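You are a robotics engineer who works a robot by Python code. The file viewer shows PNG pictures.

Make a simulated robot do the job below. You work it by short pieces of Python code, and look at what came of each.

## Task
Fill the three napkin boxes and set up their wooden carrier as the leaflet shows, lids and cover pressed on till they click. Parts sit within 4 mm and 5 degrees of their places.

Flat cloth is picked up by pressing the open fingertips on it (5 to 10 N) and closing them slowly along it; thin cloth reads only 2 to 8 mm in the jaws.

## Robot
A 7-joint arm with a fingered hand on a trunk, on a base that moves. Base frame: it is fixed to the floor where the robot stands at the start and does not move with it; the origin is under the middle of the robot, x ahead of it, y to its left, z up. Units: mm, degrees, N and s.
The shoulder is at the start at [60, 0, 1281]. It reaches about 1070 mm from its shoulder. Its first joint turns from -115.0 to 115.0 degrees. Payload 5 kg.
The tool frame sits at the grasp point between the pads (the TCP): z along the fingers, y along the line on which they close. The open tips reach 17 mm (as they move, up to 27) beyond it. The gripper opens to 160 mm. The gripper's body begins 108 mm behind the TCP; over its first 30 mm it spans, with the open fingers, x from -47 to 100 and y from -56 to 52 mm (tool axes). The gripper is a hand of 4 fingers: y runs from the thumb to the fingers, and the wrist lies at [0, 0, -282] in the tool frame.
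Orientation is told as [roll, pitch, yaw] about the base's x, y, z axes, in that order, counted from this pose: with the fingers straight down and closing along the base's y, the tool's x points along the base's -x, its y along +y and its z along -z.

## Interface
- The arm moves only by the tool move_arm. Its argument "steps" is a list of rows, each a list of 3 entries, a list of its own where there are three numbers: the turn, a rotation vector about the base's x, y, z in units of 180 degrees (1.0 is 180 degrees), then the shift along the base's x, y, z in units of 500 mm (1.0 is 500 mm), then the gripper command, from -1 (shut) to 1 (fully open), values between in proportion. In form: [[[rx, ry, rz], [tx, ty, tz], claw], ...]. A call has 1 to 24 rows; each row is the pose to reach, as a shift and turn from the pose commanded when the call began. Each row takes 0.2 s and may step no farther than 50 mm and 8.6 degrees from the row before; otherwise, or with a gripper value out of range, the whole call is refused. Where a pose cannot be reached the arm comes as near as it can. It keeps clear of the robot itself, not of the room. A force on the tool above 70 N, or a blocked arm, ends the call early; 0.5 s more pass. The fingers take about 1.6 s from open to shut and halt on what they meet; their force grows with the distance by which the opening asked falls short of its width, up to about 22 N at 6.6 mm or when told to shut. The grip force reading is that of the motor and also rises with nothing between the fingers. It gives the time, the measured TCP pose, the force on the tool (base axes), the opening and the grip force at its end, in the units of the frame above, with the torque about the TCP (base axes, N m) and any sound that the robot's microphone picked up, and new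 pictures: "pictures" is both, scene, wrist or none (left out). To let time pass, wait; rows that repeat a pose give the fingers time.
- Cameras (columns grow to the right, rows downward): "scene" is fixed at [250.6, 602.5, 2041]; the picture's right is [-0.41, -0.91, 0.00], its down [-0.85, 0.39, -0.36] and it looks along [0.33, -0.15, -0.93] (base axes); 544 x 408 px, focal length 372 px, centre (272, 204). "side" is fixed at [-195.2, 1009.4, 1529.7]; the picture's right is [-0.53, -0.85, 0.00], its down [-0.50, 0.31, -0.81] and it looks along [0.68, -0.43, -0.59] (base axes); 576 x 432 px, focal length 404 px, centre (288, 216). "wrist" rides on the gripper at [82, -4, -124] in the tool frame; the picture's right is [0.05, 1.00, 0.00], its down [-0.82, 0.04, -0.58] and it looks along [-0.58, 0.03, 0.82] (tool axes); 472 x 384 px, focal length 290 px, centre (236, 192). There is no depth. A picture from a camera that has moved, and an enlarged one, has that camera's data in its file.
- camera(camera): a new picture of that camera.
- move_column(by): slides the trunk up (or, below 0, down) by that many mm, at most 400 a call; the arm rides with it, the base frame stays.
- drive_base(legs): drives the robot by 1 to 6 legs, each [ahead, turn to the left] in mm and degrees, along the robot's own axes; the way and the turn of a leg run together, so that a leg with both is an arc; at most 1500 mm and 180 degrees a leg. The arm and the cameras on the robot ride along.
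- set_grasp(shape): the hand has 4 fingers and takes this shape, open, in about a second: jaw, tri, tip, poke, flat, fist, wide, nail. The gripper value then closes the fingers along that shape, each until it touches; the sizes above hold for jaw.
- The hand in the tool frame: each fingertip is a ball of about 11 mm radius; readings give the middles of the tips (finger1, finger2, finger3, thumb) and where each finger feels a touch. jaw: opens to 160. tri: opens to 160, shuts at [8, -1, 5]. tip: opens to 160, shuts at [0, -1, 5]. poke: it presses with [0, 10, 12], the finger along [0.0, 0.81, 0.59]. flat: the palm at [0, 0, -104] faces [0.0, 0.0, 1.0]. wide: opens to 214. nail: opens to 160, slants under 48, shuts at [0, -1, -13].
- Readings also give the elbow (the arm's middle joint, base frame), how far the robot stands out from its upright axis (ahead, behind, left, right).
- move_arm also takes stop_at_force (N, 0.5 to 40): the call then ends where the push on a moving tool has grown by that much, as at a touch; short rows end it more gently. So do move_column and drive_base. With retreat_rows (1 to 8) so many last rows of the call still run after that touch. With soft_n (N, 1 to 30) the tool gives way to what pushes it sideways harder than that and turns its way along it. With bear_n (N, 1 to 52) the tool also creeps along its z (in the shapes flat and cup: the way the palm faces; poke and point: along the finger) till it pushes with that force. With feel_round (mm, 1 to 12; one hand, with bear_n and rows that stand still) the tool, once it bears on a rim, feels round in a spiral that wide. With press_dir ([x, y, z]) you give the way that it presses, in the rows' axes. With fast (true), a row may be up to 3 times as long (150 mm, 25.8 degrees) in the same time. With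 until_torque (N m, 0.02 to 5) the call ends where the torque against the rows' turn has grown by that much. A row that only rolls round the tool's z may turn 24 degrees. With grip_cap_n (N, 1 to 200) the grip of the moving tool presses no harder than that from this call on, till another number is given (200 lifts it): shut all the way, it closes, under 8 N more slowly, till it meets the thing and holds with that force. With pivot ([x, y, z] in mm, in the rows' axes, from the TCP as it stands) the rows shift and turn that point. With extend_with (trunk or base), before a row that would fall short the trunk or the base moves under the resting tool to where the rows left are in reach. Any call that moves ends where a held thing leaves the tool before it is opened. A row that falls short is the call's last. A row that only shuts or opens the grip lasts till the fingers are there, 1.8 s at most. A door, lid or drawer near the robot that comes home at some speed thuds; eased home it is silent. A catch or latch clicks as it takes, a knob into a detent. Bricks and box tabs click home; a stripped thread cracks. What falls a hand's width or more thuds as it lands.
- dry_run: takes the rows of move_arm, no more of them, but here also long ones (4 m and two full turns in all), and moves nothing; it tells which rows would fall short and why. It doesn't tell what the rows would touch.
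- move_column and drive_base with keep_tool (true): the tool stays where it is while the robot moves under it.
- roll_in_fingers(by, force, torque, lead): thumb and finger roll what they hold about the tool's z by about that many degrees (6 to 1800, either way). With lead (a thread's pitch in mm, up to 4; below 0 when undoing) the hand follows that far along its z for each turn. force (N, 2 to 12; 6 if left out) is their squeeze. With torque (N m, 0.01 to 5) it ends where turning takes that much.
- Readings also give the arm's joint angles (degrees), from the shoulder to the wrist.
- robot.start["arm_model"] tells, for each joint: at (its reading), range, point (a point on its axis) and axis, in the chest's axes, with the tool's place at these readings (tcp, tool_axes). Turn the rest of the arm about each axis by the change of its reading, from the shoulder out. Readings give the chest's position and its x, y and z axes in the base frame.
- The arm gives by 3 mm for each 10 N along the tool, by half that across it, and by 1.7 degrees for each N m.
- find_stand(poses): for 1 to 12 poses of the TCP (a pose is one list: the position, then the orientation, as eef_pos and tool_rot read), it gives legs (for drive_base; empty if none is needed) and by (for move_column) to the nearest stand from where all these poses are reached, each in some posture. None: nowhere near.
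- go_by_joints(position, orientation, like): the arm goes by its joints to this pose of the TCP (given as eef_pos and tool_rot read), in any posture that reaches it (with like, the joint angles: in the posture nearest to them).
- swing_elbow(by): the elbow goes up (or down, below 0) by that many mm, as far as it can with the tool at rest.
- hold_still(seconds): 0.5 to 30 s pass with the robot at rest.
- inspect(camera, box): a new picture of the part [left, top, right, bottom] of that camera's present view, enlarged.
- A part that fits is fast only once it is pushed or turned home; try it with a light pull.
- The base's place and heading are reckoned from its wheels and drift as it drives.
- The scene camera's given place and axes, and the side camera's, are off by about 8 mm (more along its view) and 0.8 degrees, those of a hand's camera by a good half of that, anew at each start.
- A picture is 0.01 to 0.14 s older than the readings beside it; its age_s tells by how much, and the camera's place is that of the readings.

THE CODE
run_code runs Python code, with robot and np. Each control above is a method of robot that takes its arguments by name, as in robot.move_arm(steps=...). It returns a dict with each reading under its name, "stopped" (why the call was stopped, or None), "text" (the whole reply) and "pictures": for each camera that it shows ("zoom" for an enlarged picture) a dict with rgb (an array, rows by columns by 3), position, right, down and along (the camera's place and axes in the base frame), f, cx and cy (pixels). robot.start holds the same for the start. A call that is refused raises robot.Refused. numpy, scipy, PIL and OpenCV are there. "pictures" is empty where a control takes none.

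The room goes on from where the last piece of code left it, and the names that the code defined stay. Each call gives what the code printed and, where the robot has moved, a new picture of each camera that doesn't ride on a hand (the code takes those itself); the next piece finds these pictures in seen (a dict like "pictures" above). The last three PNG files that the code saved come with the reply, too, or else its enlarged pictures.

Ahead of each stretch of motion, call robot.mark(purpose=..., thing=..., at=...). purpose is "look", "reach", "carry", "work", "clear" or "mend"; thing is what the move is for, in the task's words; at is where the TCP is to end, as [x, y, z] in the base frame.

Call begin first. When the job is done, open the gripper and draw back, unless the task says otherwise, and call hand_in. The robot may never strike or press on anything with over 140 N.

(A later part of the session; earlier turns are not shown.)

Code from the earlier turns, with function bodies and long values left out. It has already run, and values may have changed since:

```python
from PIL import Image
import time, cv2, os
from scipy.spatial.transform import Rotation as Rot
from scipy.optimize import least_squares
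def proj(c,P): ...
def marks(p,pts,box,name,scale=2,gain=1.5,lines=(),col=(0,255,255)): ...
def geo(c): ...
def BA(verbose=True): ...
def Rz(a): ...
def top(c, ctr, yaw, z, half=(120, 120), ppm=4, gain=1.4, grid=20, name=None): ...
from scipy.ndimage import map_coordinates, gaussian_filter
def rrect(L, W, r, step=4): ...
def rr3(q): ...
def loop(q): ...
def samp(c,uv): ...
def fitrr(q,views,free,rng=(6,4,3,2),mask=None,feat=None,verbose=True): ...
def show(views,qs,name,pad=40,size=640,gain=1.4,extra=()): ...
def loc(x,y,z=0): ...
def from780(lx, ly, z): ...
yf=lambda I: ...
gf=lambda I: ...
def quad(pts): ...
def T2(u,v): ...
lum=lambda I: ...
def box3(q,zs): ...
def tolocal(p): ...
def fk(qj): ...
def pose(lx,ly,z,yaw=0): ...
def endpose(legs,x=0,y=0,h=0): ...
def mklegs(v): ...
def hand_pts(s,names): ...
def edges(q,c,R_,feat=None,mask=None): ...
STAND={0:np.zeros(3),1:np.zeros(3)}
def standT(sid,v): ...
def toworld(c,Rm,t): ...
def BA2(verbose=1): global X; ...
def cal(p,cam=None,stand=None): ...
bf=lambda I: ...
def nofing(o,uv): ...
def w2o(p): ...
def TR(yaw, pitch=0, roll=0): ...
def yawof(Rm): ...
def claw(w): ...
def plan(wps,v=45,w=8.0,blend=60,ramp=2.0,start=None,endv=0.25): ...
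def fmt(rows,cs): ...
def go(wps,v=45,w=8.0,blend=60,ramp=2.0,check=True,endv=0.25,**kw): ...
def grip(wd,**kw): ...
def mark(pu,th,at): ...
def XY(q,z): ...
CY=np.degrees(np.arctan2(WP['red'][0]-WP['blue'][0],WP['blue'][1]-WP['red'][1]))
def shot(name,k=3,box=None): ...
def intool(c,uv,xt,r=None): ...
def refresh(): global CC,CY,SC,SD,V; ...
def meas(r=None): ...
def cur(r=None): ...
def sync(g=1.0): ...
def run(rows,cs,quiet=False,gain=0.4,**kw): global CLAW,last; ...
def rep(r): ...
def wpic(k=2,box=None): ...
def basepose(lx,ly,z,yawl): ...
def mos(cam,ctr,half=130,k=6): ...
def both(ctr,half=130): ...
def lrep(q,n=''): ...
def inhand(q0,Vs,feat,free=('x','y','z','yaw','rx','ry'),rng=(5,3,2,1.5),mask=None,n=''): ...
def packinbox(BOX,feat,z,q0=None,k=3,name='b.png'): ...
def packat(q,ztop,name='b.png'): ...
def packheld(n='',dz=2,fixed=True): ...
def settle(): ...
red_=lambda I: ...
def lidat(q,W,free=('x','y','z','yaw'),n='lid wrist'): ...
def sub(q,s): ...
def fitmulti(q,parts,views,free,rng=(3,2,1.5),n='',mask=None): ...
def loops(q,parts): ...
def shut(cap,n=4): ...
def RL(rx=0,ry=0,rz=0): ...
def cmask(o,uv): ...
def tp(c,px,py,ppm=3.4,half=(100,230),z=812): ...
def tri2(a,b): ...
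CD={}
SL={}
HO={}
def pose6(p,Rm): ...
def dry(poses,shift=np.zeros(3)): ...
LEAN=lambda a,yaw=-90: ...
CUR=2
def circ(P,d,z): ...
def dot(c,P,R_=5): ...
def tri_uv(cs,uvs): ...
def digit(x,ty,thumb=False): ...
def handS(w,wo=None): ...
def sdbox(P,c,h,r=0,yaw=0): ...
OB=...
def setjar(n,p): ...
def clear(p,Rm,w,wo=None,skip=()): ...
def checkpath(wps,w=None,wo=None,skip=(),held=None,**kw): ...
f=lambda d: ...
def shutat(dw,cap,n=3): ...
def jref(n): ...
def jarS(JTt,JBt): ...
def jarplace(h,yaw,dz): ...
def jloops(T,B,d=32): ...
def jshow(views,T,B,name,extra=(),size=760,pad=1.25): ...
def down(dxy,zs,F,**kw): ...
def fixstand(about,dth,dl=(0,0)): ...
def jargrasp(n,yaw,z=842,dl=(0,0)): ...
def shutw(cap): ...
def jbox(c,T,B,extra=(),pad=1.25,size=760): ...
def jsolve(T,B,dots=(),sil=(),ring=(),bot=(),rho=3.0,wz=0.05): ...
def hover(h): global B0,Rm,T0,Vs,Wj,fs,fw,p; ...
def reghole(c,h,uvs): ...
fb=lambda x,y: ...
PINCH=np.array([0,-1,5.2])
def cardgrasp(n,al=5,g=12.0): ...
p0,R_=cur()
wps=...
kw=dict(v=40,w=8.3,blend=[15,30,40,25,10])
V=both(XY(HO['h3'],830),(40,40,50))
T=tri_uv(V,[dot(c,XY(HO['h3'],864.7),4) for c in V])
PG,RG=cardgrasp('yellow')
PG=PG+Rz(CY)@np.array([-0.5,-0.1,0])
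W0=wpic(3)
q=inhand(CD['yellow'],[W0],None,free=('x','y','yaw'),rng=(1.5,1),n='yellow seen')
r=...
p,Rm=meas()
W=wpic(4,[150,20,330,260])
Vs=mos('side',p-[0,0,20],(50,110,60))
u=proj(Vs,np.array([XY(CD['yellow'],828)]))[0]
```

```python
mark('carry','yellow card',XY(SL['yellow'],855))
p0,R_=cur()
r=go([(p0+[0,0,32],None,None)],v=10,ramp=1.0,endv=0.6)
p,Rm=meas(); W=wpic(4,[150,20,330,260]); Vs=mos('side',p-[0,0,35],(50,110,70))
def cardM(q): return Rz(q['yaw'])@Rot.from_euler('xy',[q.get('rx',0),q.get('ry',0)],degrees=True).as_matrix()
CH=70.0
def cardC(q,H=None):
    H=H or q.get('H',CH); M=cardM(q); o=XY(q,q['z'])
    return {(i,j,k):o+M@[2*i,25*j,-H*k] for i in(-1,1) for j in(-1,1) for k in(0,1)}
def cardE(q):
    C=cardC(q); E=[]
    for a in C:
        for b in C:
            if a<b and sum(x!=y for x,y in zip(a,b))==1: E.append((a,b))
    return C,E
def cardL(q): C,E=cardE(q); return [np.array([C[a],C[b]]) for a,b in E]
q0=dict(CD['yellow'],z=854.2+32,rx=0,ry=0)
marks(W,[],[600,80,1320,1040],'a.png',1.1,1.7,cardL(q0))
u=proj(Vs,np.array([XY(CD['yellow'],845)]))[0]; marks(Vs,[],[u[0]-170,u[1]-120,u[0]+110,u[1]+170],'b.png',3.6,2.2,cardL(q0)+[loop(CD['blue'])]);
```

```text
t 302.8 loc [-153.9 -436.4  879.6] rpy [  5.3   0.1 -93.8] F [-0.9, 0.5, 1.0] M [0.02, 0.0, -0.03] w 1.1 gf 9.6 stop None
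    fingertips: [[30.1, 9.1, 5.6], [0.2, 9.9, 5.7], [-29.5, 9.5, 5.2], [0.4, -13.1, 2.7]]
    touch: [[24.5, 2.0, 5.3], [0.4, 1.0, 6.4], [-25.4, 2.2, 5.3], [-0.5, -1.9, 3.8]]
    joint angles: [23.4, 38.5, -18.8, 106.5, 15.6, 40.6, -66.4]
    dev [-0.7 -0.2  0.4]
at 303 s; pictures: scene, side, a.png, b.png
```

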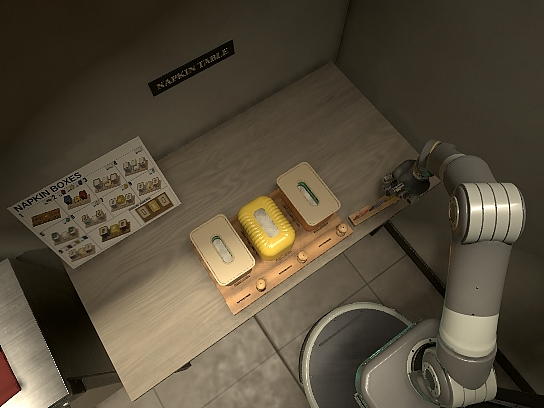

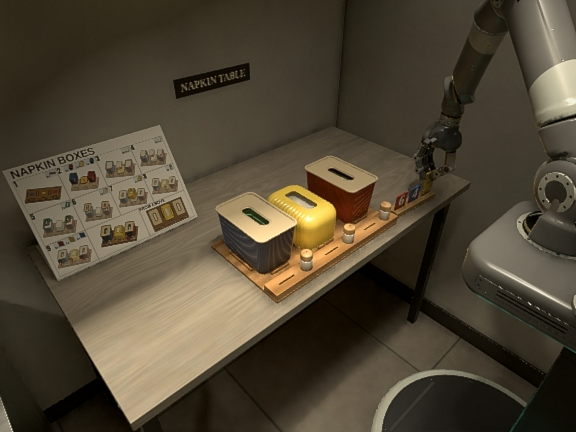

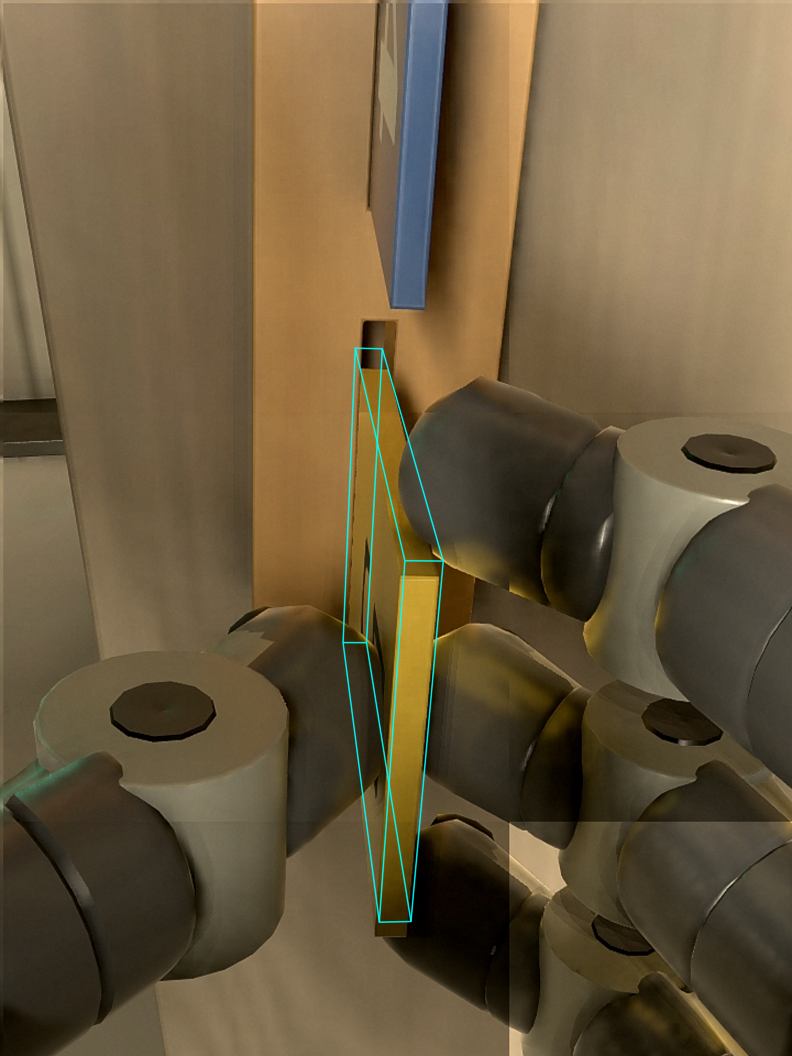

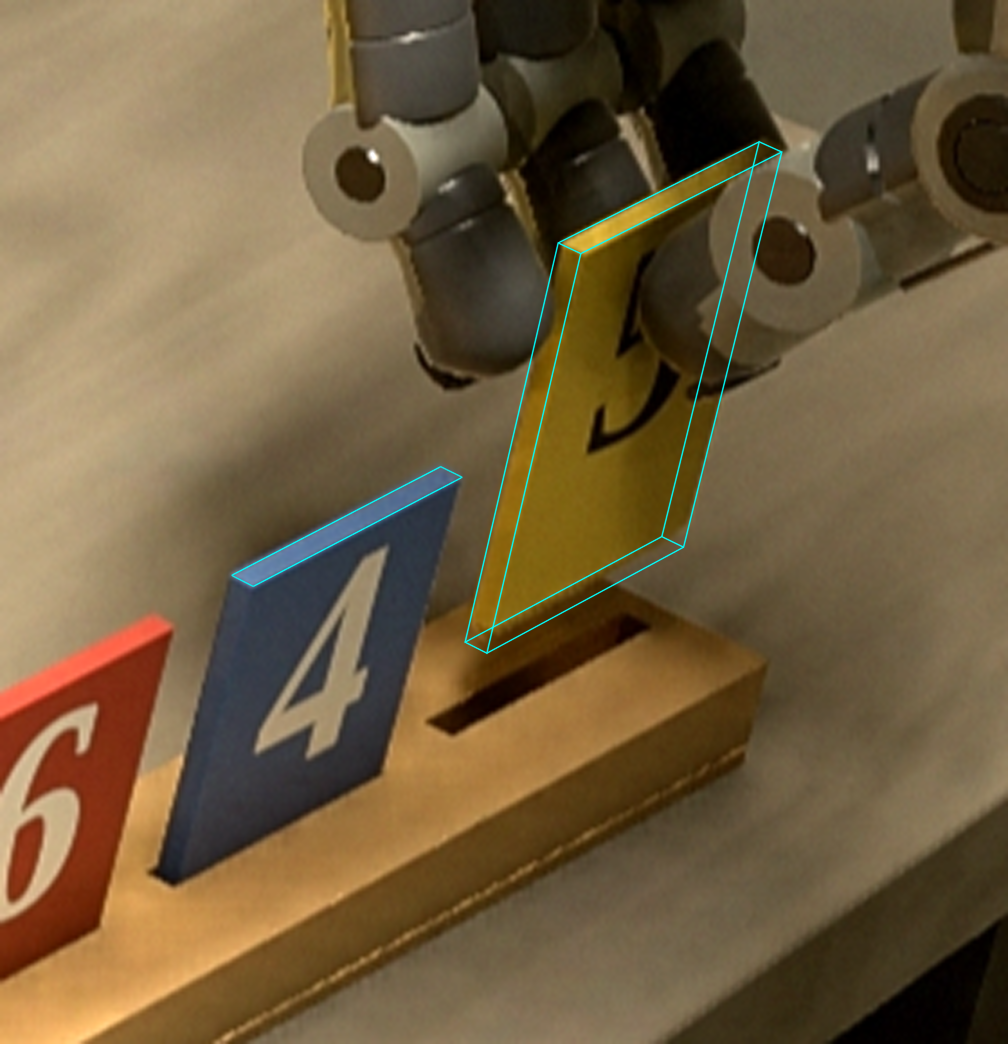

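```python
def occl(c,P,S):
    o=np.asarray(c['position']); D=P-o; Ln=np.linalg.norm(D,axis=1); D=D/Ln[:,None]
    V=S[:,:3]-o; t=D@V.T; d2=(V**2).sum(1)[None]-t**2
    return ((d2<S[:,3][None]**2)&(t<Ln[:,None]+2)&(t>25)).any(1)
def handW(p,Rm,grow=1.0):
    S=np.array(digit(0,12.5,True)+digit(0,10.5)+digit(30,10)+digit(-30,10)); S[:,:3]=S[:,:3]@Rm.T+p; S[:,3]+=grow; return S
def findedge(c,P,Tn,R_):
    uv=proj(c,P); t=proj(c,P+Tn*.5)-uv; tl=np.linalg.norm(t,axis=1); t/=tl[:,None]; n=np.c_[t[:,1],-t[:,0]]
    ppm=c['f']/np.median((P-c['position'])@c['along']); Rp=R_*ppm; s=np.arange(-Rp-1.5,Rp+1.51,0.25)
    I=np.mean([samp(c,uv[:,None]+n[:,None]*s[None,:,None]+t[:,None]*k) for k in(-2,-1,0,1,2)],0)
    I=gaussian_filter(I,(0,2.5,0)); g0=np.linalg.norm(np.gradient(I,axis=1),axis=2); g=g0*np.exp(-0.5*(s/(1.2*Rp))**2)
    j=g[:,4:-4].argmax(1)+4; ii=np.arange(len(j))
    return uv+n*s[j][:,None],n,g0[ii,j]*4,ppm,(j>4)&(j<len(s)-5)
def vis_samples(q,c,S):
    C,E=cardE(q); M=cardM(q); ctr=XY(q,q['z'])-M[:,2]*34; out=[]
    for a,b in E:
        ax=[i for i in range(3) if a[i]!=b[i]][0]; mid=(C[a]+C[b])/2; v=c['position']-mid; v/=np.linalg.norm(v)
        fs_=[(M[:,0]*a[0],0),(M[:,1]*a[1],1),(M[:,2]*(1-2*a[2]),2)]; ds=[f@v for f,i in fs_ if i!=ax]
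        if max(ds)<0.02: continue
        n=[3,16,22][ax]; ts=np.linspace(0,1,n+2)[1:-1] if ax else np.array([.3,.5,.7])
        P=np.array([C[a]+(C[b]-C[a])*t for t in ts]); ok=~occl(c,P,S)
        out+=[(a,b,t) for t,o in zip(ts,ok) if o]
    return out
def cpts(q,smp):
    C=cardC(q); P=np.array([C[a]+(C[b]-C[a])*t for a,b,t in smp]); T=np.array([C[b]-C[a] for a,b,t in smp]); return P,T/np.linalg.norm(T,axis=1,keepdims=True)
def rayhit(q,c,P,m=0.6):
    M=cardM(q); o=(c['position']-XY(q,q['z']))@M; D=(P-c['position'])@M; H=q.get('H',CH)
    lo=np.array([-2-m,-25-m,-H-m]); hi=np.array([2+m,25+m,m]); t1=(lo-o)/D; t2=(hi-o)/D
    a=np.minimum(t1,t2).max(1); b=np.maximum(t1,t2).min(1); return (a<b)&(a<1.02)
def refsamples(refs):
    P=[];T=[]
    for r_ in refs:
        if isinstance(r_,dict):
            M=Rz(r_['yaw']); o=XY(r_,r_['z']); a,b=r_['L']/2,r_['W']/2
            for sx in(-1,1):
                for y in np.linspace(-b+1.5,b-1.5,24): P.append(o+M@[sx*a,y,0]); T.append(M[:,1])
                for x in(-.5,-.25,0,.25,.5): P.append(o+M@[x*a,sx*b,0]); T.append(M[:,0])
        else:
            A,B,n=r_
            for t in np.linspace(0,1,n): P.append(A+(B-A)*t); T.append((B-A)/np.linalg.norm(B-A))
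    return np.array(P),np.array(T)
def cardfit(q,W,others,refs,free=('x','y','z','yaw','rx','ry'),rng=(2.5,1.5,1.0,0.7),dw=None,gmin=1.5,name='a.png',prior=None):
    q=dict(q); dw=np.zeros(3) if dw is None else dw.copy(); p,Rm=meas(); S=handW(p,Rm); RP,RT=refsamples(refs)
    wc=lambda d: dict(W,position=np.asarray(W['position'])+d)
    for R_ in rng:
        obs=[]
        for vi,c in enumerate([wc(dw)]+list(others)):
            smp=vis_samples(q,c,S)
            if not smp: continue
            P,T=cpts(q,smp); e,n,g,ppm,ok=findedge(c,P,T,R_); ok&=g>gmin; obs.append((vi,smp,e,n,ok,ppm))
        c=wc(dw); uv=proj(c,RP); k=~occl(c,RP,S)&~rayhit(q,c,RP)&(uv[:,1]>10)&(np.asarray(c['rgb'])[np.clip(uv[:,1].astype(int),0,c['rgb'].shape[0]-1),np.clip(uv[:,0].astype(int),0,c['rgb'].shape[1]-1)].sum(1)>0)
        Pr=RP[k]; er,nr,g,ppr,okr=findedge(c,Pr,RT[k],R_); okr&=g>gmin
        def res(x):
            qq=dict(q); qq.update(zip(free,x)); d=x[-3:]; cs=[wc(d)]+list(others)
            out=[(((proj(cs[vi],cpts(qq,smp)[0])-e)*n).sum(1)/ppm)[ok] for vi,smp,e,n,ok,ppm in obs]
            out.append((((proj(cs[0],Pr)-er)*nr).sum(1)/ppr)[okr]); out.append(d*[0.05,0.05,0.15])
            return np.concatenate(out)
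        s_=least_squares(res,np.r_[[q.get(k_,CH if k_=='H' else 0) for k_ in free],dw],loss='cauchy',f_scale=max(0.12,R_/6)); q.update(zip(free,s_.x)); dw=s_.x[-3:]
    rr=s_.fun[:-3]; C=cardC(q)
    print('card top',tolocal(XY(q,q['z'])).round(2),'yaw %.2f rx %.2f ry %.2f H %.1f'%(q['yaw']-CY,q['rx'],q['ry'],q.get('H',CH)),'| dw',(Rz(-CY)@dw).round(2),'n',[int(o[4].sum()) for o in obs],int(okr.sum()),'med %.2f in %.2f'%(np.median(abs(rr)),(abs(rr)<.3).mean()))
    print('  foot L',tolocal((C[(-1,1,1)]+C[(1,1,1)])/2).round(2),'R',tolocal((C[(-1,-1,1)]+C[(1,-1,1)])/2).round(2))
    if name:
        ims=[]; cs=[wc(dw)]+list(others)
        for vi,smp,e,n,ok,ppm in obs:
            c=cs[vi]; uv=proj(c,np.array(list(C.values()))); m=(uv.min(0)+uv.max(0))/2; h=(uv.max(0)-uv.min(0)).max()/2*1.35; wd=0.45 if vi==0 else 0.8
            b=[max(m[0]-h*wd,0),max(m[1]-h,0),m[0]+h*wd,m[1]+h]; sc_=1000/(2*h); a=marks(c,[],b,None,sc_,c.get('gain',1.7)); o=np.array([int(b[0]),int(b[1])])
            pts=[(u,(0,255,255)) for u in proj(c,cpts(q,smp)[0])]+([(u,(255,0,255)) for u in proj(c,Pr)] if vi==0 else [])
            for u,col in pts: cv2.circle(a,tuple(int(round(v)) for v in (u-o)*sc_-0.5),1,col,-1)
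            ims.append(np.pad(a,((0,max(0,1010-a.shape[0])),(0,4),(0,0)))[:1010])
        Image.fromarray(np.hstack(ims)).save(name)
    return q,dw
stslot=dict(CD['yellow'],z=800.1,L=5,W=51)
q,dw=cardfit(dict(q0,H=68),W,[Vs],[CD['blue'],stslot],free=('x','y','z','yaw','rx','ry','H'),dw=Rz(CY)@np.array([0.3,1.2,0.]))
```

```text
card top [-154.43 -435.68  887.25] yaw -3.96 rx -0.59 ry -0.95 H 67.4 | dw [-0.5   1.51 -0.21] n [92, 104] 51 med 0.09 in 0.87
  foot L [-151.63 -411.51  819.58] R [-155.09 -461.39  820.09]
at 303 s; pictures: a.png
```

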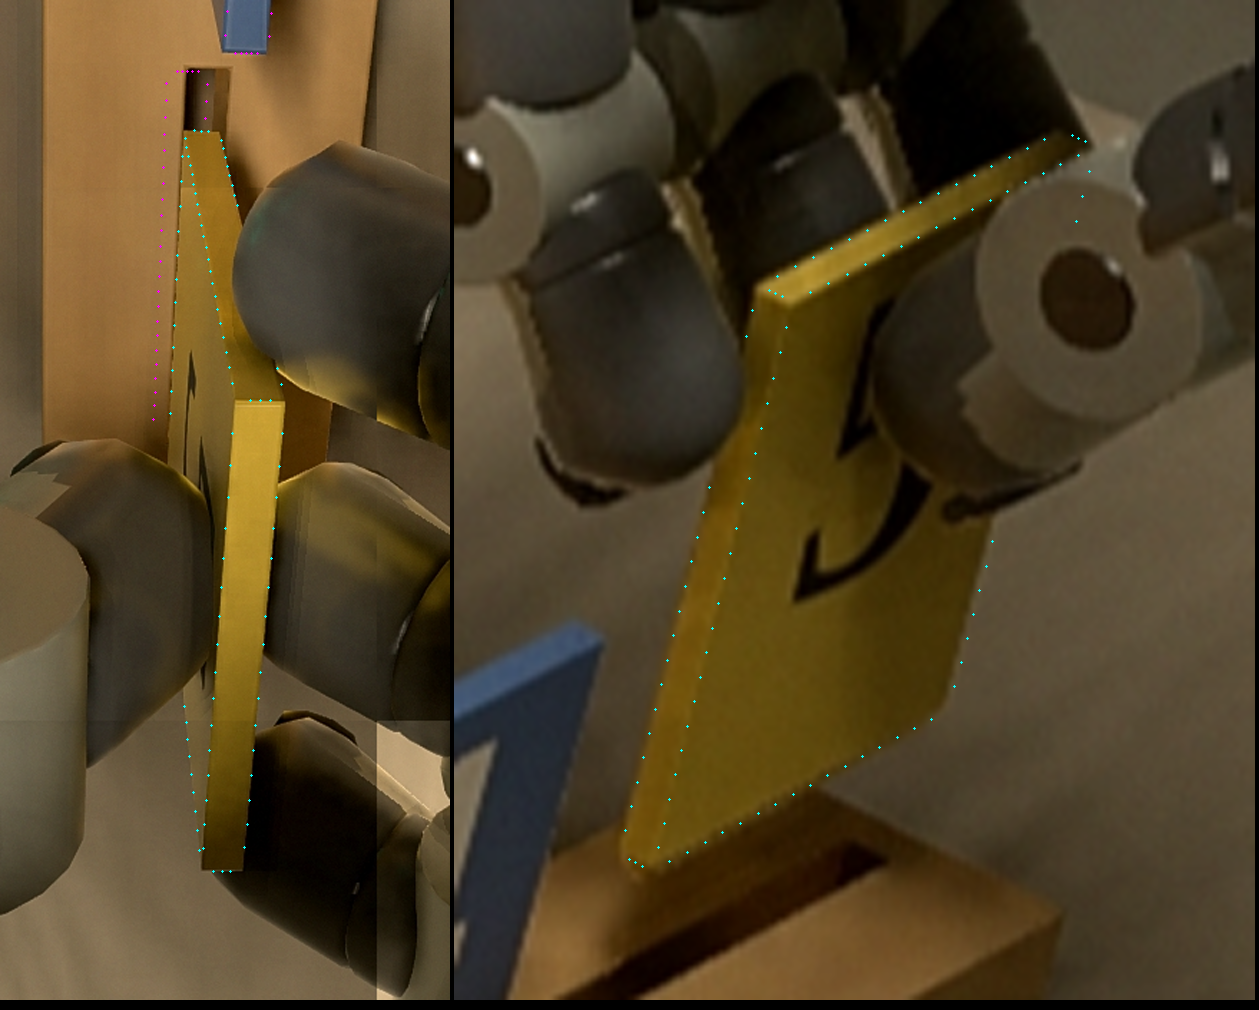

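```python
C=cardC(q)
u=proj(Vs,np.array([(C[(-1,1,1)]+C[(-1,-1,1)])/2]))[0]; a=marks(Vs,[],[u[0]-50,u[1]-40,u[0]+50,u[1]+40],None,10,2.6)
W6=wpic(6,[205,75,270,135]); W6['position']=np.asarray(W6['position'])+dw; u=proj(W6,np.array([C[(-1,1,1)]]))[0]; b=marks(W6,[],[u[0]-60,u[1]-80,u[0]+90,u[1]+120],None,4,2.0)
Image.fromarray(np.hstack([a[:790],b[:790]])).save('a.png')
Vc=mos('scene',p-[0,0,35],(50,110,70)); u=proj(Vc,np.array([XY(q,850)]))[0]; marks(Vc,[],[u[0]-120,u[1]-120,u[0]+120,u[1]+120],'b.png',3,2.0);
```

```text
at 303 s; pictures: a.png, b.png
```

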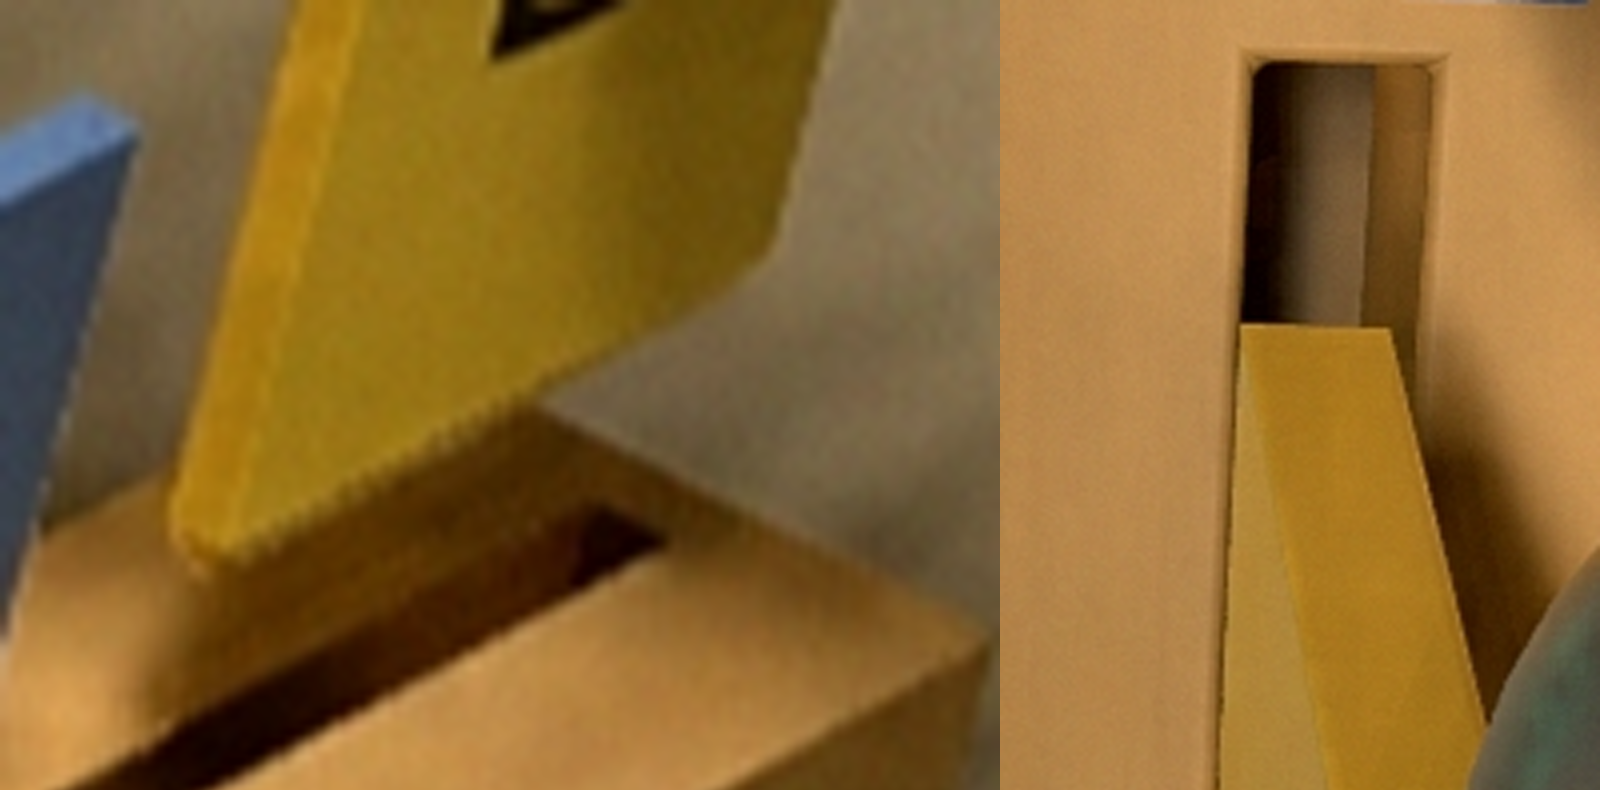

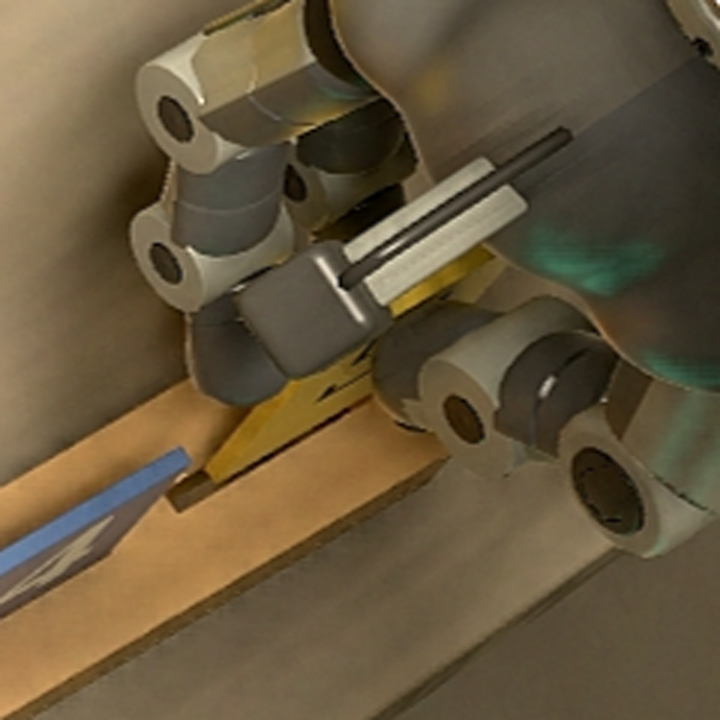

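```python
CH=67.4
def setinhand(q):
    global KM,KT
    p,Rm=meas(); KM=Rm.T@cardM(q); KT=Rm.T@(XY(q,q['z'])-p)
def cardnow():
    p,Rm=meas(); M=Rm@KM; o=p+Rm@KT; yaw=np.degrees(np.arctan2(M[1,0],M[0,0])); e=Rot.from_matrix(Rz(-yaw)@M).as_euler('xyz',degrees=True)
    return dict(x=o[0],y=o[1],z=o[2],yaw=yaw,rx=e[0],ry=e[1])
def cardplace(n,dz,beta):
    M=Rz(CY)@Rot.from_euler('y',-beta,degrees=True).as_matrix(); Rt=M@KM.T
    topc=XY(SL[n],812.1+dz)+M[:,2]*70; return topc-Rt@KT,Rt
def cardS(): return np.array([np.r_[KT+KM@[0,y,-h],2.5] for y in(-23,0,23) for h in (20,45,68)])
setinhand(q); print(KT.round(1))
PH,RH=cardplace('yellow',3.5,3.5); print(tolocal(PH))
p0,R_=cur()
wps=[(p0+[0,0,55]+Rz(CY)@[-4,5,0],None,None),(loc(-180,-330,952),RH,None),(loc(-178,-20,952),RH,None),(PH+[0,0,45]+Rz(CY)@[-4,0,0],RH,None),(PH,RH,None)]
kw=dict(v=44,blend=[25,50,35,22,10])
checkpath(wps,w=1,wo=-2,skip=['cardyellow'],held=cardS(),**kw)
r=go(wps,**kw)
def chover(n,**k):
    global W,Vs,p,Rm
    p,Rm=meas(); W=wpic(4,[150,20,330,260]); Vs=mos('side',p-[0,0,35],(40,60,70)); Vs['gain']=1.3; W['gain']=1.4
    y=tolocal(XY(SL[n],0))[1]
    refs=[SL[n],(loc(-175,y-20,812.1),loc(-175,y+70,812.1),12)]
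    return cardfit(cardnow(),W,[Vs],refs,dw=Rz(CY)@np.array([0,1.2,0.]),**k)
q,dw=chover('yellow'); print('slot',tolocal(XY(SL['yellow'],812.1)).round(2))
```

```text
[ 0.7  0.1 -7.7]
[-153.31015453   25.61474058  877.8430226 ]
15 [(27.3, 'cardblue', 16.2, 'cardblue'), (58.2, 'cardblue', 15.3, 'cardblue'), (71.8, 'cardblue', 28.3, 'cardblue'), (78.8, 'cardblue', 38.1, 'cardblue'), (73.3, 'redlid', 44.4, 'cardred'), (58.1, 'redlid', 35.6, 'jarC'), (56.2, 'redlid', 29.4, 'jarC'), (55.7, 'redlid', 29.2, 'jarC'), (55.5, 'redlid', 49.2, 'jarC'), (55.3, 'redlid', 32.2, 'jarA'), (63.7, 'redlid', 28.1, 'jarA'), (63.1, 'jarA', 17.9, 'jarA'), (38.9, 'jarA', 24.5, 'jarA'), (17.1, 'jarA', 13.8, 'rail'), (10.4, 'jarA', 3.1, 'rail')]
t 306.3 loc [-153.3   26.7  877.1] rpy [  7.8   0.7 -89.5] F [-0.6, 0.7, -0.6] M [0.03, 0.0, 0.0] w 0.3 gf 10.4 stop None
    fingertips: [[30.0, 8.3, 6.3], [0.2, 9.9, 5.7], [-29.6, 9.7, 6.6], [-0.4, -12.5, 3.9]]
    touch: [[25.4, 1.0, 5.3], [0.0, 2.3, 5.2], [-24.4, 2.3, 5.8], [0.0, -1.7, 4.4]]
    joint angles: [-29.5, 27.7, -13.2, 127.0, 8.9, 21.7, -1.5]
    dev [ 0.   1.1 -0.7]
card top [-154.3    26.52  886.46] yaw 0.99 rx 2.16 ry -1.41 H 67.4 | dw [ 0.11  1.12 -1.09] n [96, 106] 14 med 0.07 in 0.88
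  foot L [-153.13   54.06  820.07] R [-152.23    4.1   818.19]
slot [-149.94   26.2   812.1 ]
at 306 s; pictures: scene, side, a.png
```

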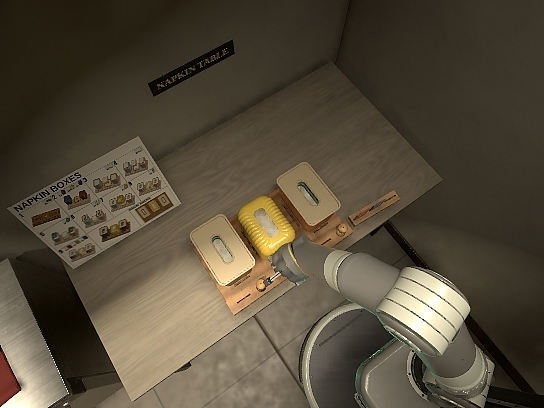

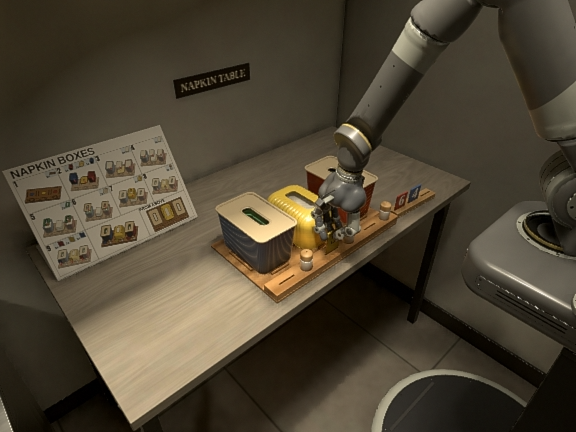

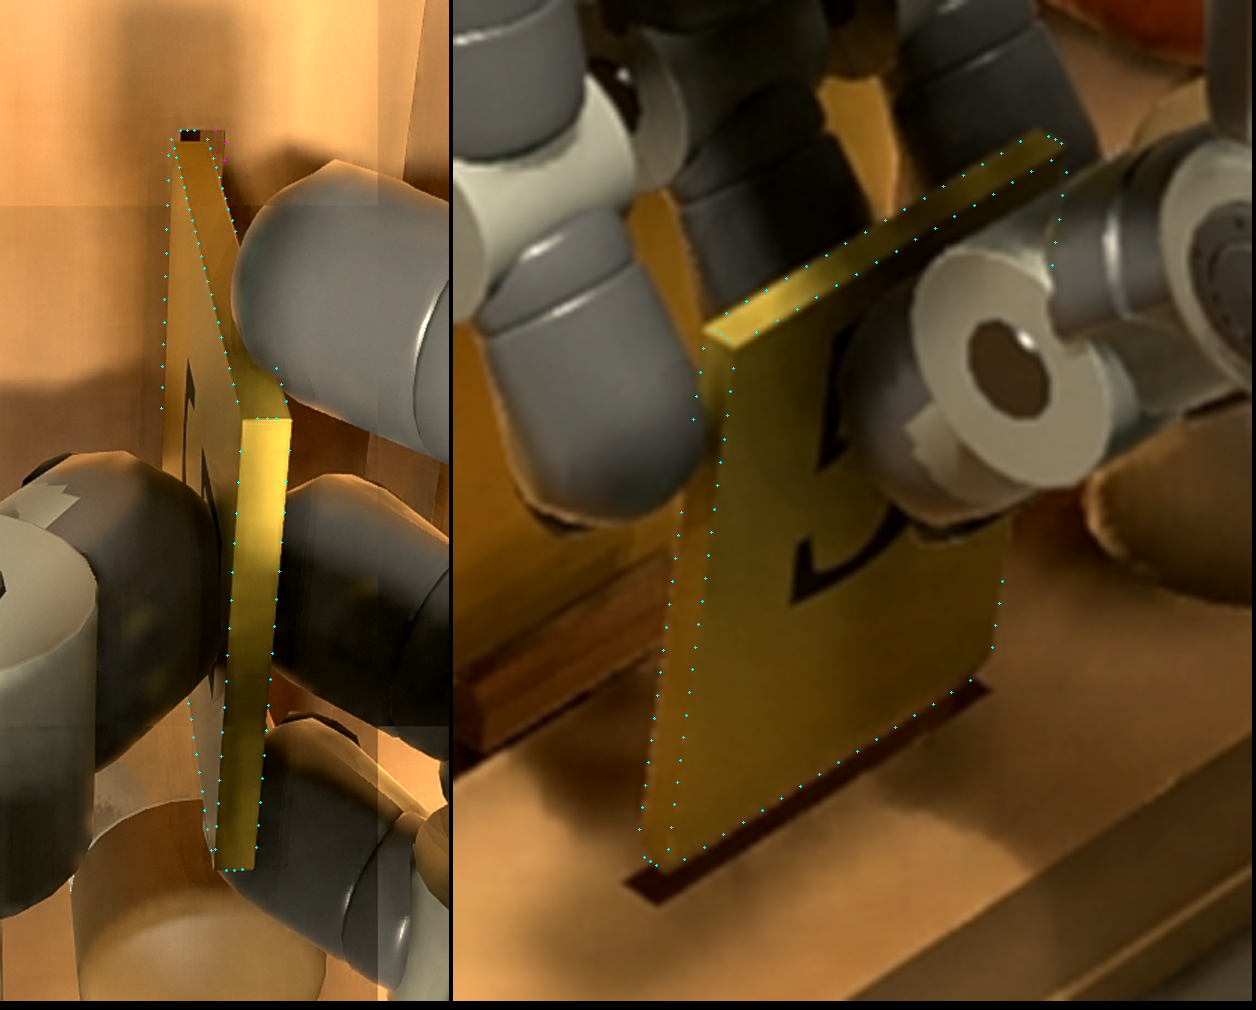

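```python
y=26.2; refs=[SL['yellow'],(loc(-175,y-20,812.1),loc(-175,y+70,812.1),12),(loc(-125,y+30,812.1),loc(-125,y+70,812.1),8)]
q,dw=cardfit(cardnow(),W,[Vs],refs,free=('x','y','z','yaw','ry'),rng=(1.5,1.0),dw=Rz(CY)@np.array([0,1.2,0.]),name=None)
q,dw=cardfit(q,W,[Vs],refs,rng=(0.7,0.6),dw=dw)
W6=wpic(6,[205,75,270,135]); W6['position']=np.asarray(W6['position'])+dw; u=proj(W6,np.array([cardC(q)[(-1,1,1)]]))[0]
marks(W6,[],[u[0]-90,u[1]-60,u[0]+110,u[1]+160],'b.png',4,1.4,[loop(SL['yellow'])]);
```

```text
card top [-154.22   27.45  886.43] yaw 0.69 rx 0.02 ry -1.67 H 67.4 | dw [ 0.2   1.14 -1.01] n [96, 106] 26 med 0.11 in 0.76
  foot L [-152.55   52.49  819.07] R [-151.95    2.5   819.05]
card top [-154.14   26.65  886.39] yaw 0.87 rx 1.29 ry -1.68 H 67.4 | dw [ 0.09  1.83 -0.3 ] n [96, 106] 26 med 0.07 in 0.87
  foot L [-152.58   53.19  819.6 ] R [-151.79    3.21  818.47]
at 306 s; pictures: a.png, b.png
```

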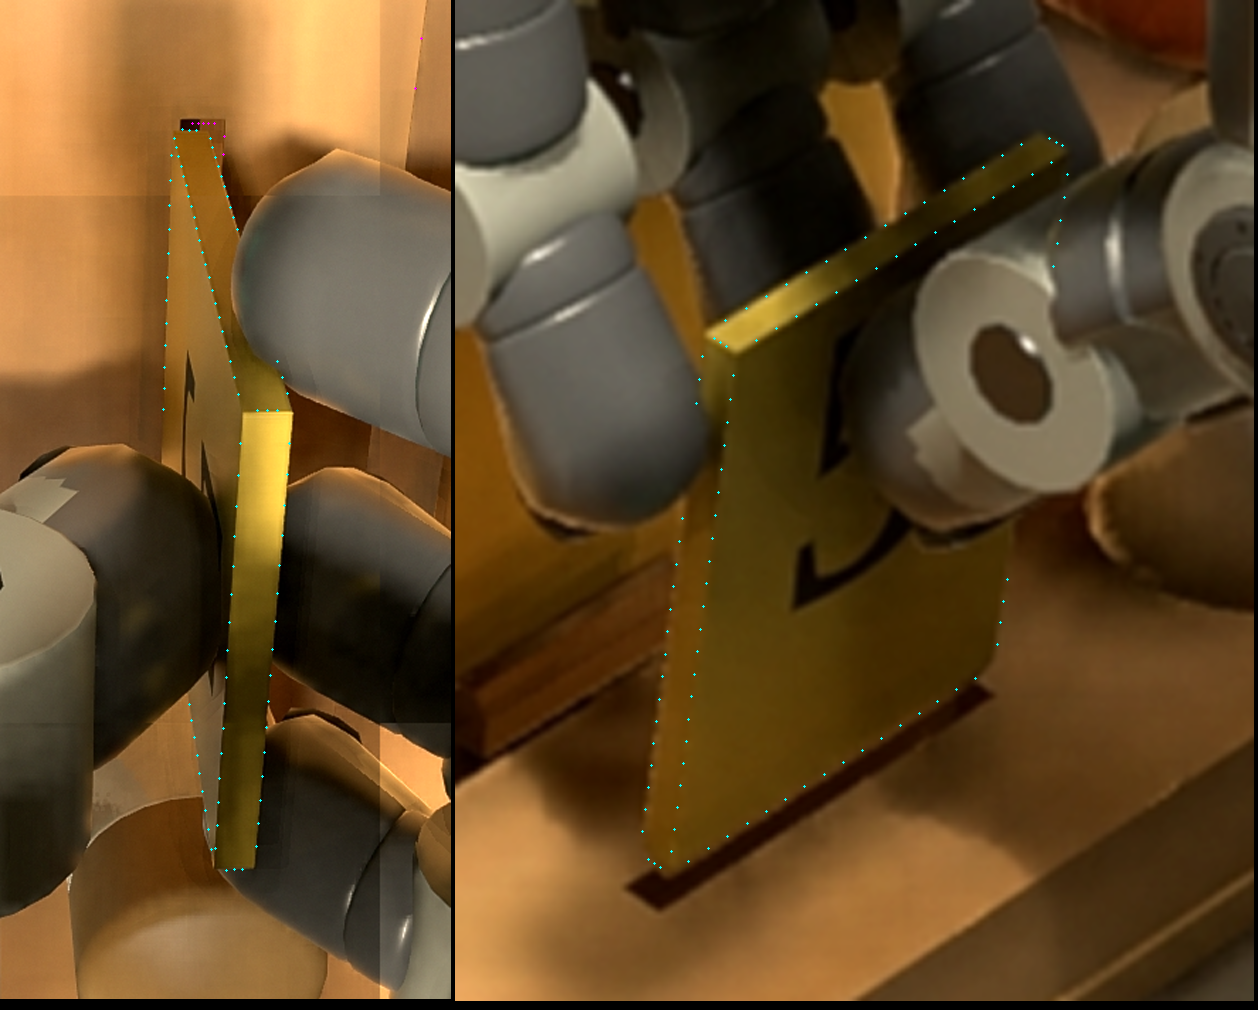

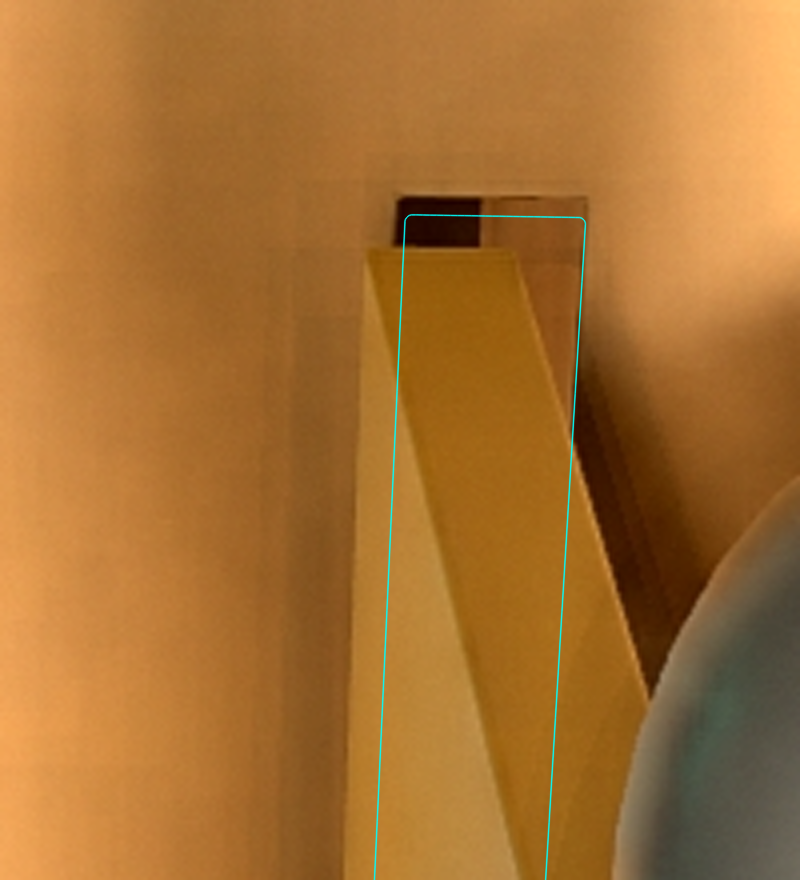

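```python
def cardins(q,n,sched,F=4.0,bias=(0,0),go_=True,skip=()):
    pc,Rc=cur(); pm,Rm_=meas(); M0=cardM(q); o0=XY(q,q['z']); pin0=o0-M0[:,2]*12.5; Rs,_=standT(CUR,STAND[CUR]); rows=[]; cl=[]
    for d,beta,ex in sched:
        M=Rz(CY)@Rot.from_euler('y',-beta,degrees=True).as_matrix()
        mid=XY(SL[n],812.1)+Rz(CY)@np.array([bias[0],bias[1],0])
        piv=max(d,0)/2 if d>0 else d
        tip=mid+[0,0,-piv]-M[:,2]*(max(d,0)/2)
        pin=tip+M[:,2]*57.5; D=RL(0,-ex,0)@M@M0.T
        dp=(pin-pin0)+(D-np.eye(3))@(pm-pin0)
        rows.append(np.r_[Rs.T@dp,Rs.T@np.degrees(Rot.from_matrix(D).as_rotvec())])
        cl.append(clear(pm+dp,D@Rm_,1,-2,skip=['rail']+list(skip)))
    rows=np.array(rows); print(rows.round(1).tolist()); print([(float(a),b) for a,b in cl])
    if go_:
        t=robot.dry_run(steps=fmt(rows,[-1]*len(rows)))['text']; assert t.startswith('every row'),t
        return run(rows,[-1]*len(rows),stop_at_force=F)
qa=dict(q); P=loc(-154.15,26.7,886.4); qa.update(x=P[0],y=P[1],z=P[2],rx=0.8,yaw=CY+0.8,ry=-1.7)
mark('work','yellow card',XY(SL['yellow'],855))
r=cardins(qa,'yellow',[(-3.2,1.7,0),(-1.5,1.7,0),(2,1.7,0),(6,1.5,0.5),(11,1.2,2),(16,0.8,3.5),(20,0.5,4.5),(23,0.5,4.5)],bias=(-0.1,-0.2),skip=['cardyellow'])
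p,Rm=meas(); W=wpic(4,[150,20,330,260]); Vs=mos('side',p-[0,0,25],(40,60,70))
marks(W,[],[600,80,1320,1040],'a.png',1.0,1.4,[loop(SL['yellow'])])
u=proj(Vs,np.array([XY(SL['yellow'],845)]))[0]; marks(Vs,[],[u[0]-150,u[1]-150,u[0]+150,u[1]+130],'b.png',3.4,1.4,[]);
```

```text
[[2.1, -0.5, -1.1, -0.8, -0.1, -0.8], [2.1, -0.5, -2.8, -0.8, -0.1, -0.8], [2.2, -0.5, -6.3, -0.8, -0.1, -0.8], [2.4, -0.4, -10.3, -0.7, -0.4, -0.8], [2.7, -0.4, -15.3, -0.5, -1.6, -0.8], [3.0, -0.3, -20.3, -0.3, -2.7, -0.8], [3.2, -0.3, -24.3, -0.2, -3.4, -0.8], [3.2, -0.3, -27.3, -0.2, -3.4, -0.8]]
[(10.2, 'jarA'), (9.6, 'jarA'), (8.6, 'jarA'), (8.2, 'jarA'), (8.3, 'jarA'), (8.5, 'jarA'), (8.5, 'jarA'), (7.7, 'cover')]
t 308.5 loc [-151.    26.4  853.8] rpy [ 11.1  -0.1 -90.6] F [-0.8, 0.3, 0.6] M [0.04, 0.01, 0.02] w 0.3 gf 10.0 stop stopped in row 8: the force on the tool changed by as much as was asked; the commanded pose now lies on the row's line, as far along as the tool got
    fingertips: [[30.0, 8.3, 6.3], [0.2, 9.9, 5.7], [-29.9, 9.8, 7.2], [-0.4, -12.5, 3.9]]
    touch: [[25.0, 2.0, 5.9], [0.1, 1.7, 5.0], [-25.0, 2.0, 5.2], [-0.2, -2.2, 5.1]]
    joint angles: [-30.8, 30.6, -13.3, 128.7, 11.6, 13.0, 2.5]
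    dev [-0.8  1.4 -0. ]
at 309 s; pictures: scene, side, a.png, b.png
```

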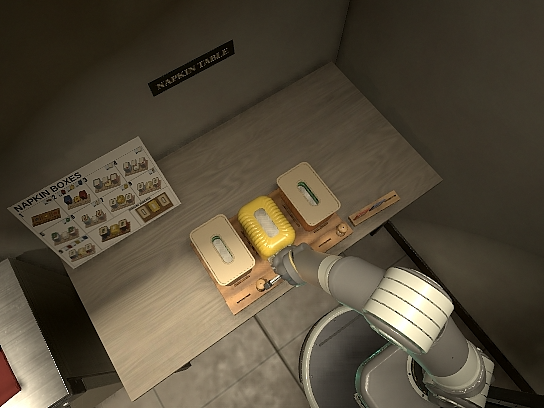

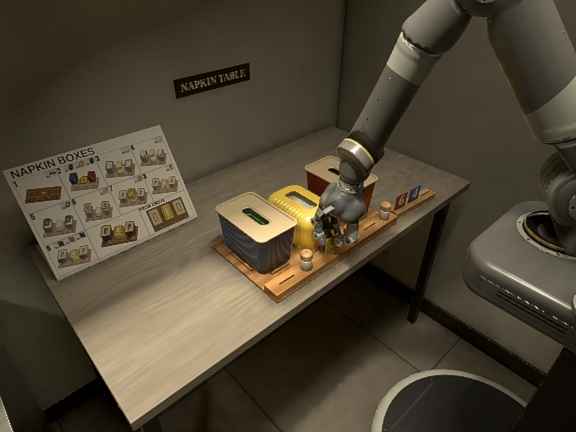

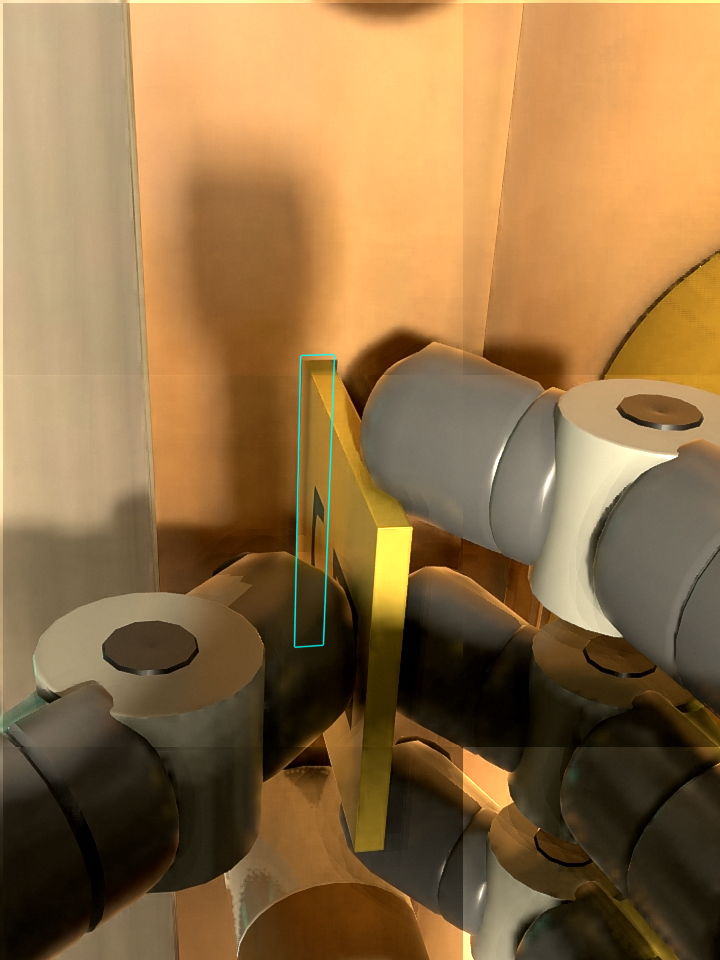

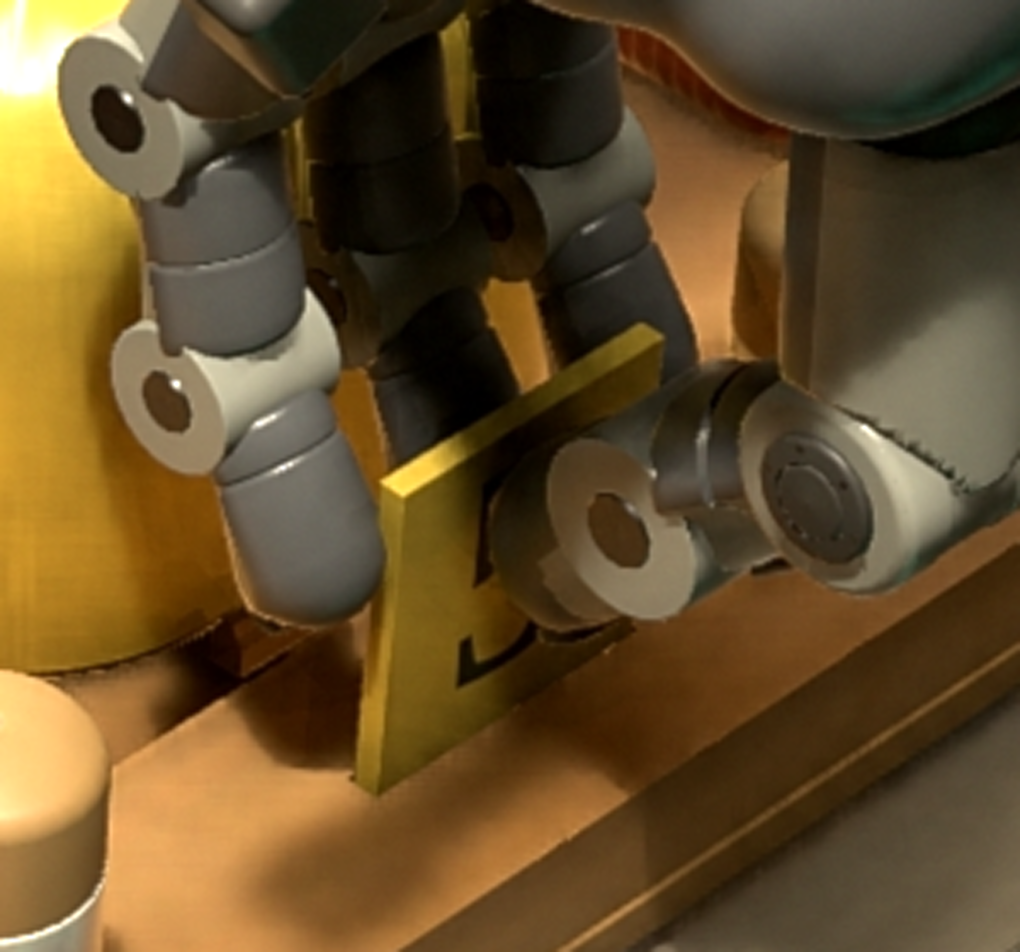

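```python
mark('clear','yellow card',cur()[0]+[0,0,40])
r=grip(15)
def setcard(n): OB['card'+n]=(lambda P,y=tolocal(XY(SL[n],0))[1]:sdbox(P,(-150.5,y,827.3),(2.5,25,35)))
setcard('yellow')
PG,RG=cardgrasp('blue',7); PG=PG+Rz(CY)@np.array([-0.3,0,0])
p0,R_=cur()
wps=[(p0+[0,0,42]+Rz(CY)@[-3,0,0],None,15),(loc(-180,-40,925),LEAN(10),20),(loc(-180,-290,922),RG,22),(PG+[0,0,55],RG,22),(PG+[0,0,30],RG,22)]
kw=dict(v=44,blend=[14,40,40,22,10])
checkpath(wps,**kw)
mark('reach','blue card',PG)
r=go(wps,**kw)
W=wpic(3,[100,0,372,300])
q=inhand(CD['blue'],[W],None,free=('x','y','yaw'),rng=(2,1),n='blue seen'); lrep(CD['blue'],'known')
marks(W,[],[300,0,1116,900],'a.png',1.0,1.6,[loop(CD['blue']),loop(CD['red'])])
V=both(XY(SL['yellow'],835),(40,50,50))
P=XY(SL['yellow'],862.3); qy=fitrr(dict(CD['yellow'],x=P[0],y=P[1],z=P[2],yaw=CY),V,['x','y','z','yaw'],rng=(3,1.5,1),verbose=False); lrep(qy,'yellow top')
show(V,[qy,SL['yellow']],'b.png',pad=30,size=500,gain=1.2);
```

```text
t 309.7 loc [-150.7   26.1  853.7] rpy [ 11.1  -0.1 -90.6] F [0.4, -0.3, -0.4] M [0.0, 0.0, 0.01] w 14.7 gf 0.0 stop None
    mean force: [-0.2, 0.61, 0.64]
    fingertips: [[29.7, 18.1, 7.4], [0.3, 17.9, 7.0], [-29.8, 17.0, 7.6], [0.0, -19.7, 3.6]]
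    joint angles: [-30.8, 30.6, -13.3, 128.7, 11.6, 12.9, 2.5]
    dev [-0.3  0.8 -0.1]
13 [(5.3, 'cardyellow'), (26.3, 'cardyellow'), (39.9, 'cardyellow'), (41.9, 'redlid'), (38.3, 'redlid'), (36.7, 'redlid'), (35.7, 'redlid'), (34.9, 'redlid'), (39.8, 'redlid'), (46.9, 'cardblue'), (39.1, 'cardred'), (21.3, 'cardblue'), (14.0, 'cardblue')]
t 312.8 loc [-150.3 -370.1  876.8] rpy [  7.1  -0.2 -93.6] F [0.2, 0.4, 0.3] M [-0.03, -0.03, 0.02] w 19.6 gf 0.0 stop None
    fingertips: [[30.0, 21.6, 7.2], [-0.2, 20.5, 7.1], [-29.9, 21.3, 7.0], [-0.1, -23.9, 3.9]]
    joint angles: [22.0, 33.7, -12.3, 114.8, 14.2, 31.8, -56.4]
    dev [-1.7 -1.7 -0.6]
{'rx': 0.0, 'ry': 0.0, 'x': 515.3, 'y': 63.5, 'z': 854.1, 'yaw': 5.7, 'L': 3.9, 'W': 49.9, 'r': 0.2} med 0.1 in 0.98
blue seen local [-148.7 -369.8  854.1] yaw -4.1 tilt 0 0
known local [-148.7 -368.3  854.1] yaw -3.71 tilt 0 0
yellow top local [-149.6   25.6  861.9] yaw 0.07 tilt 0 0
at 313 s; pictures: scene, side, a.png, b.png
```

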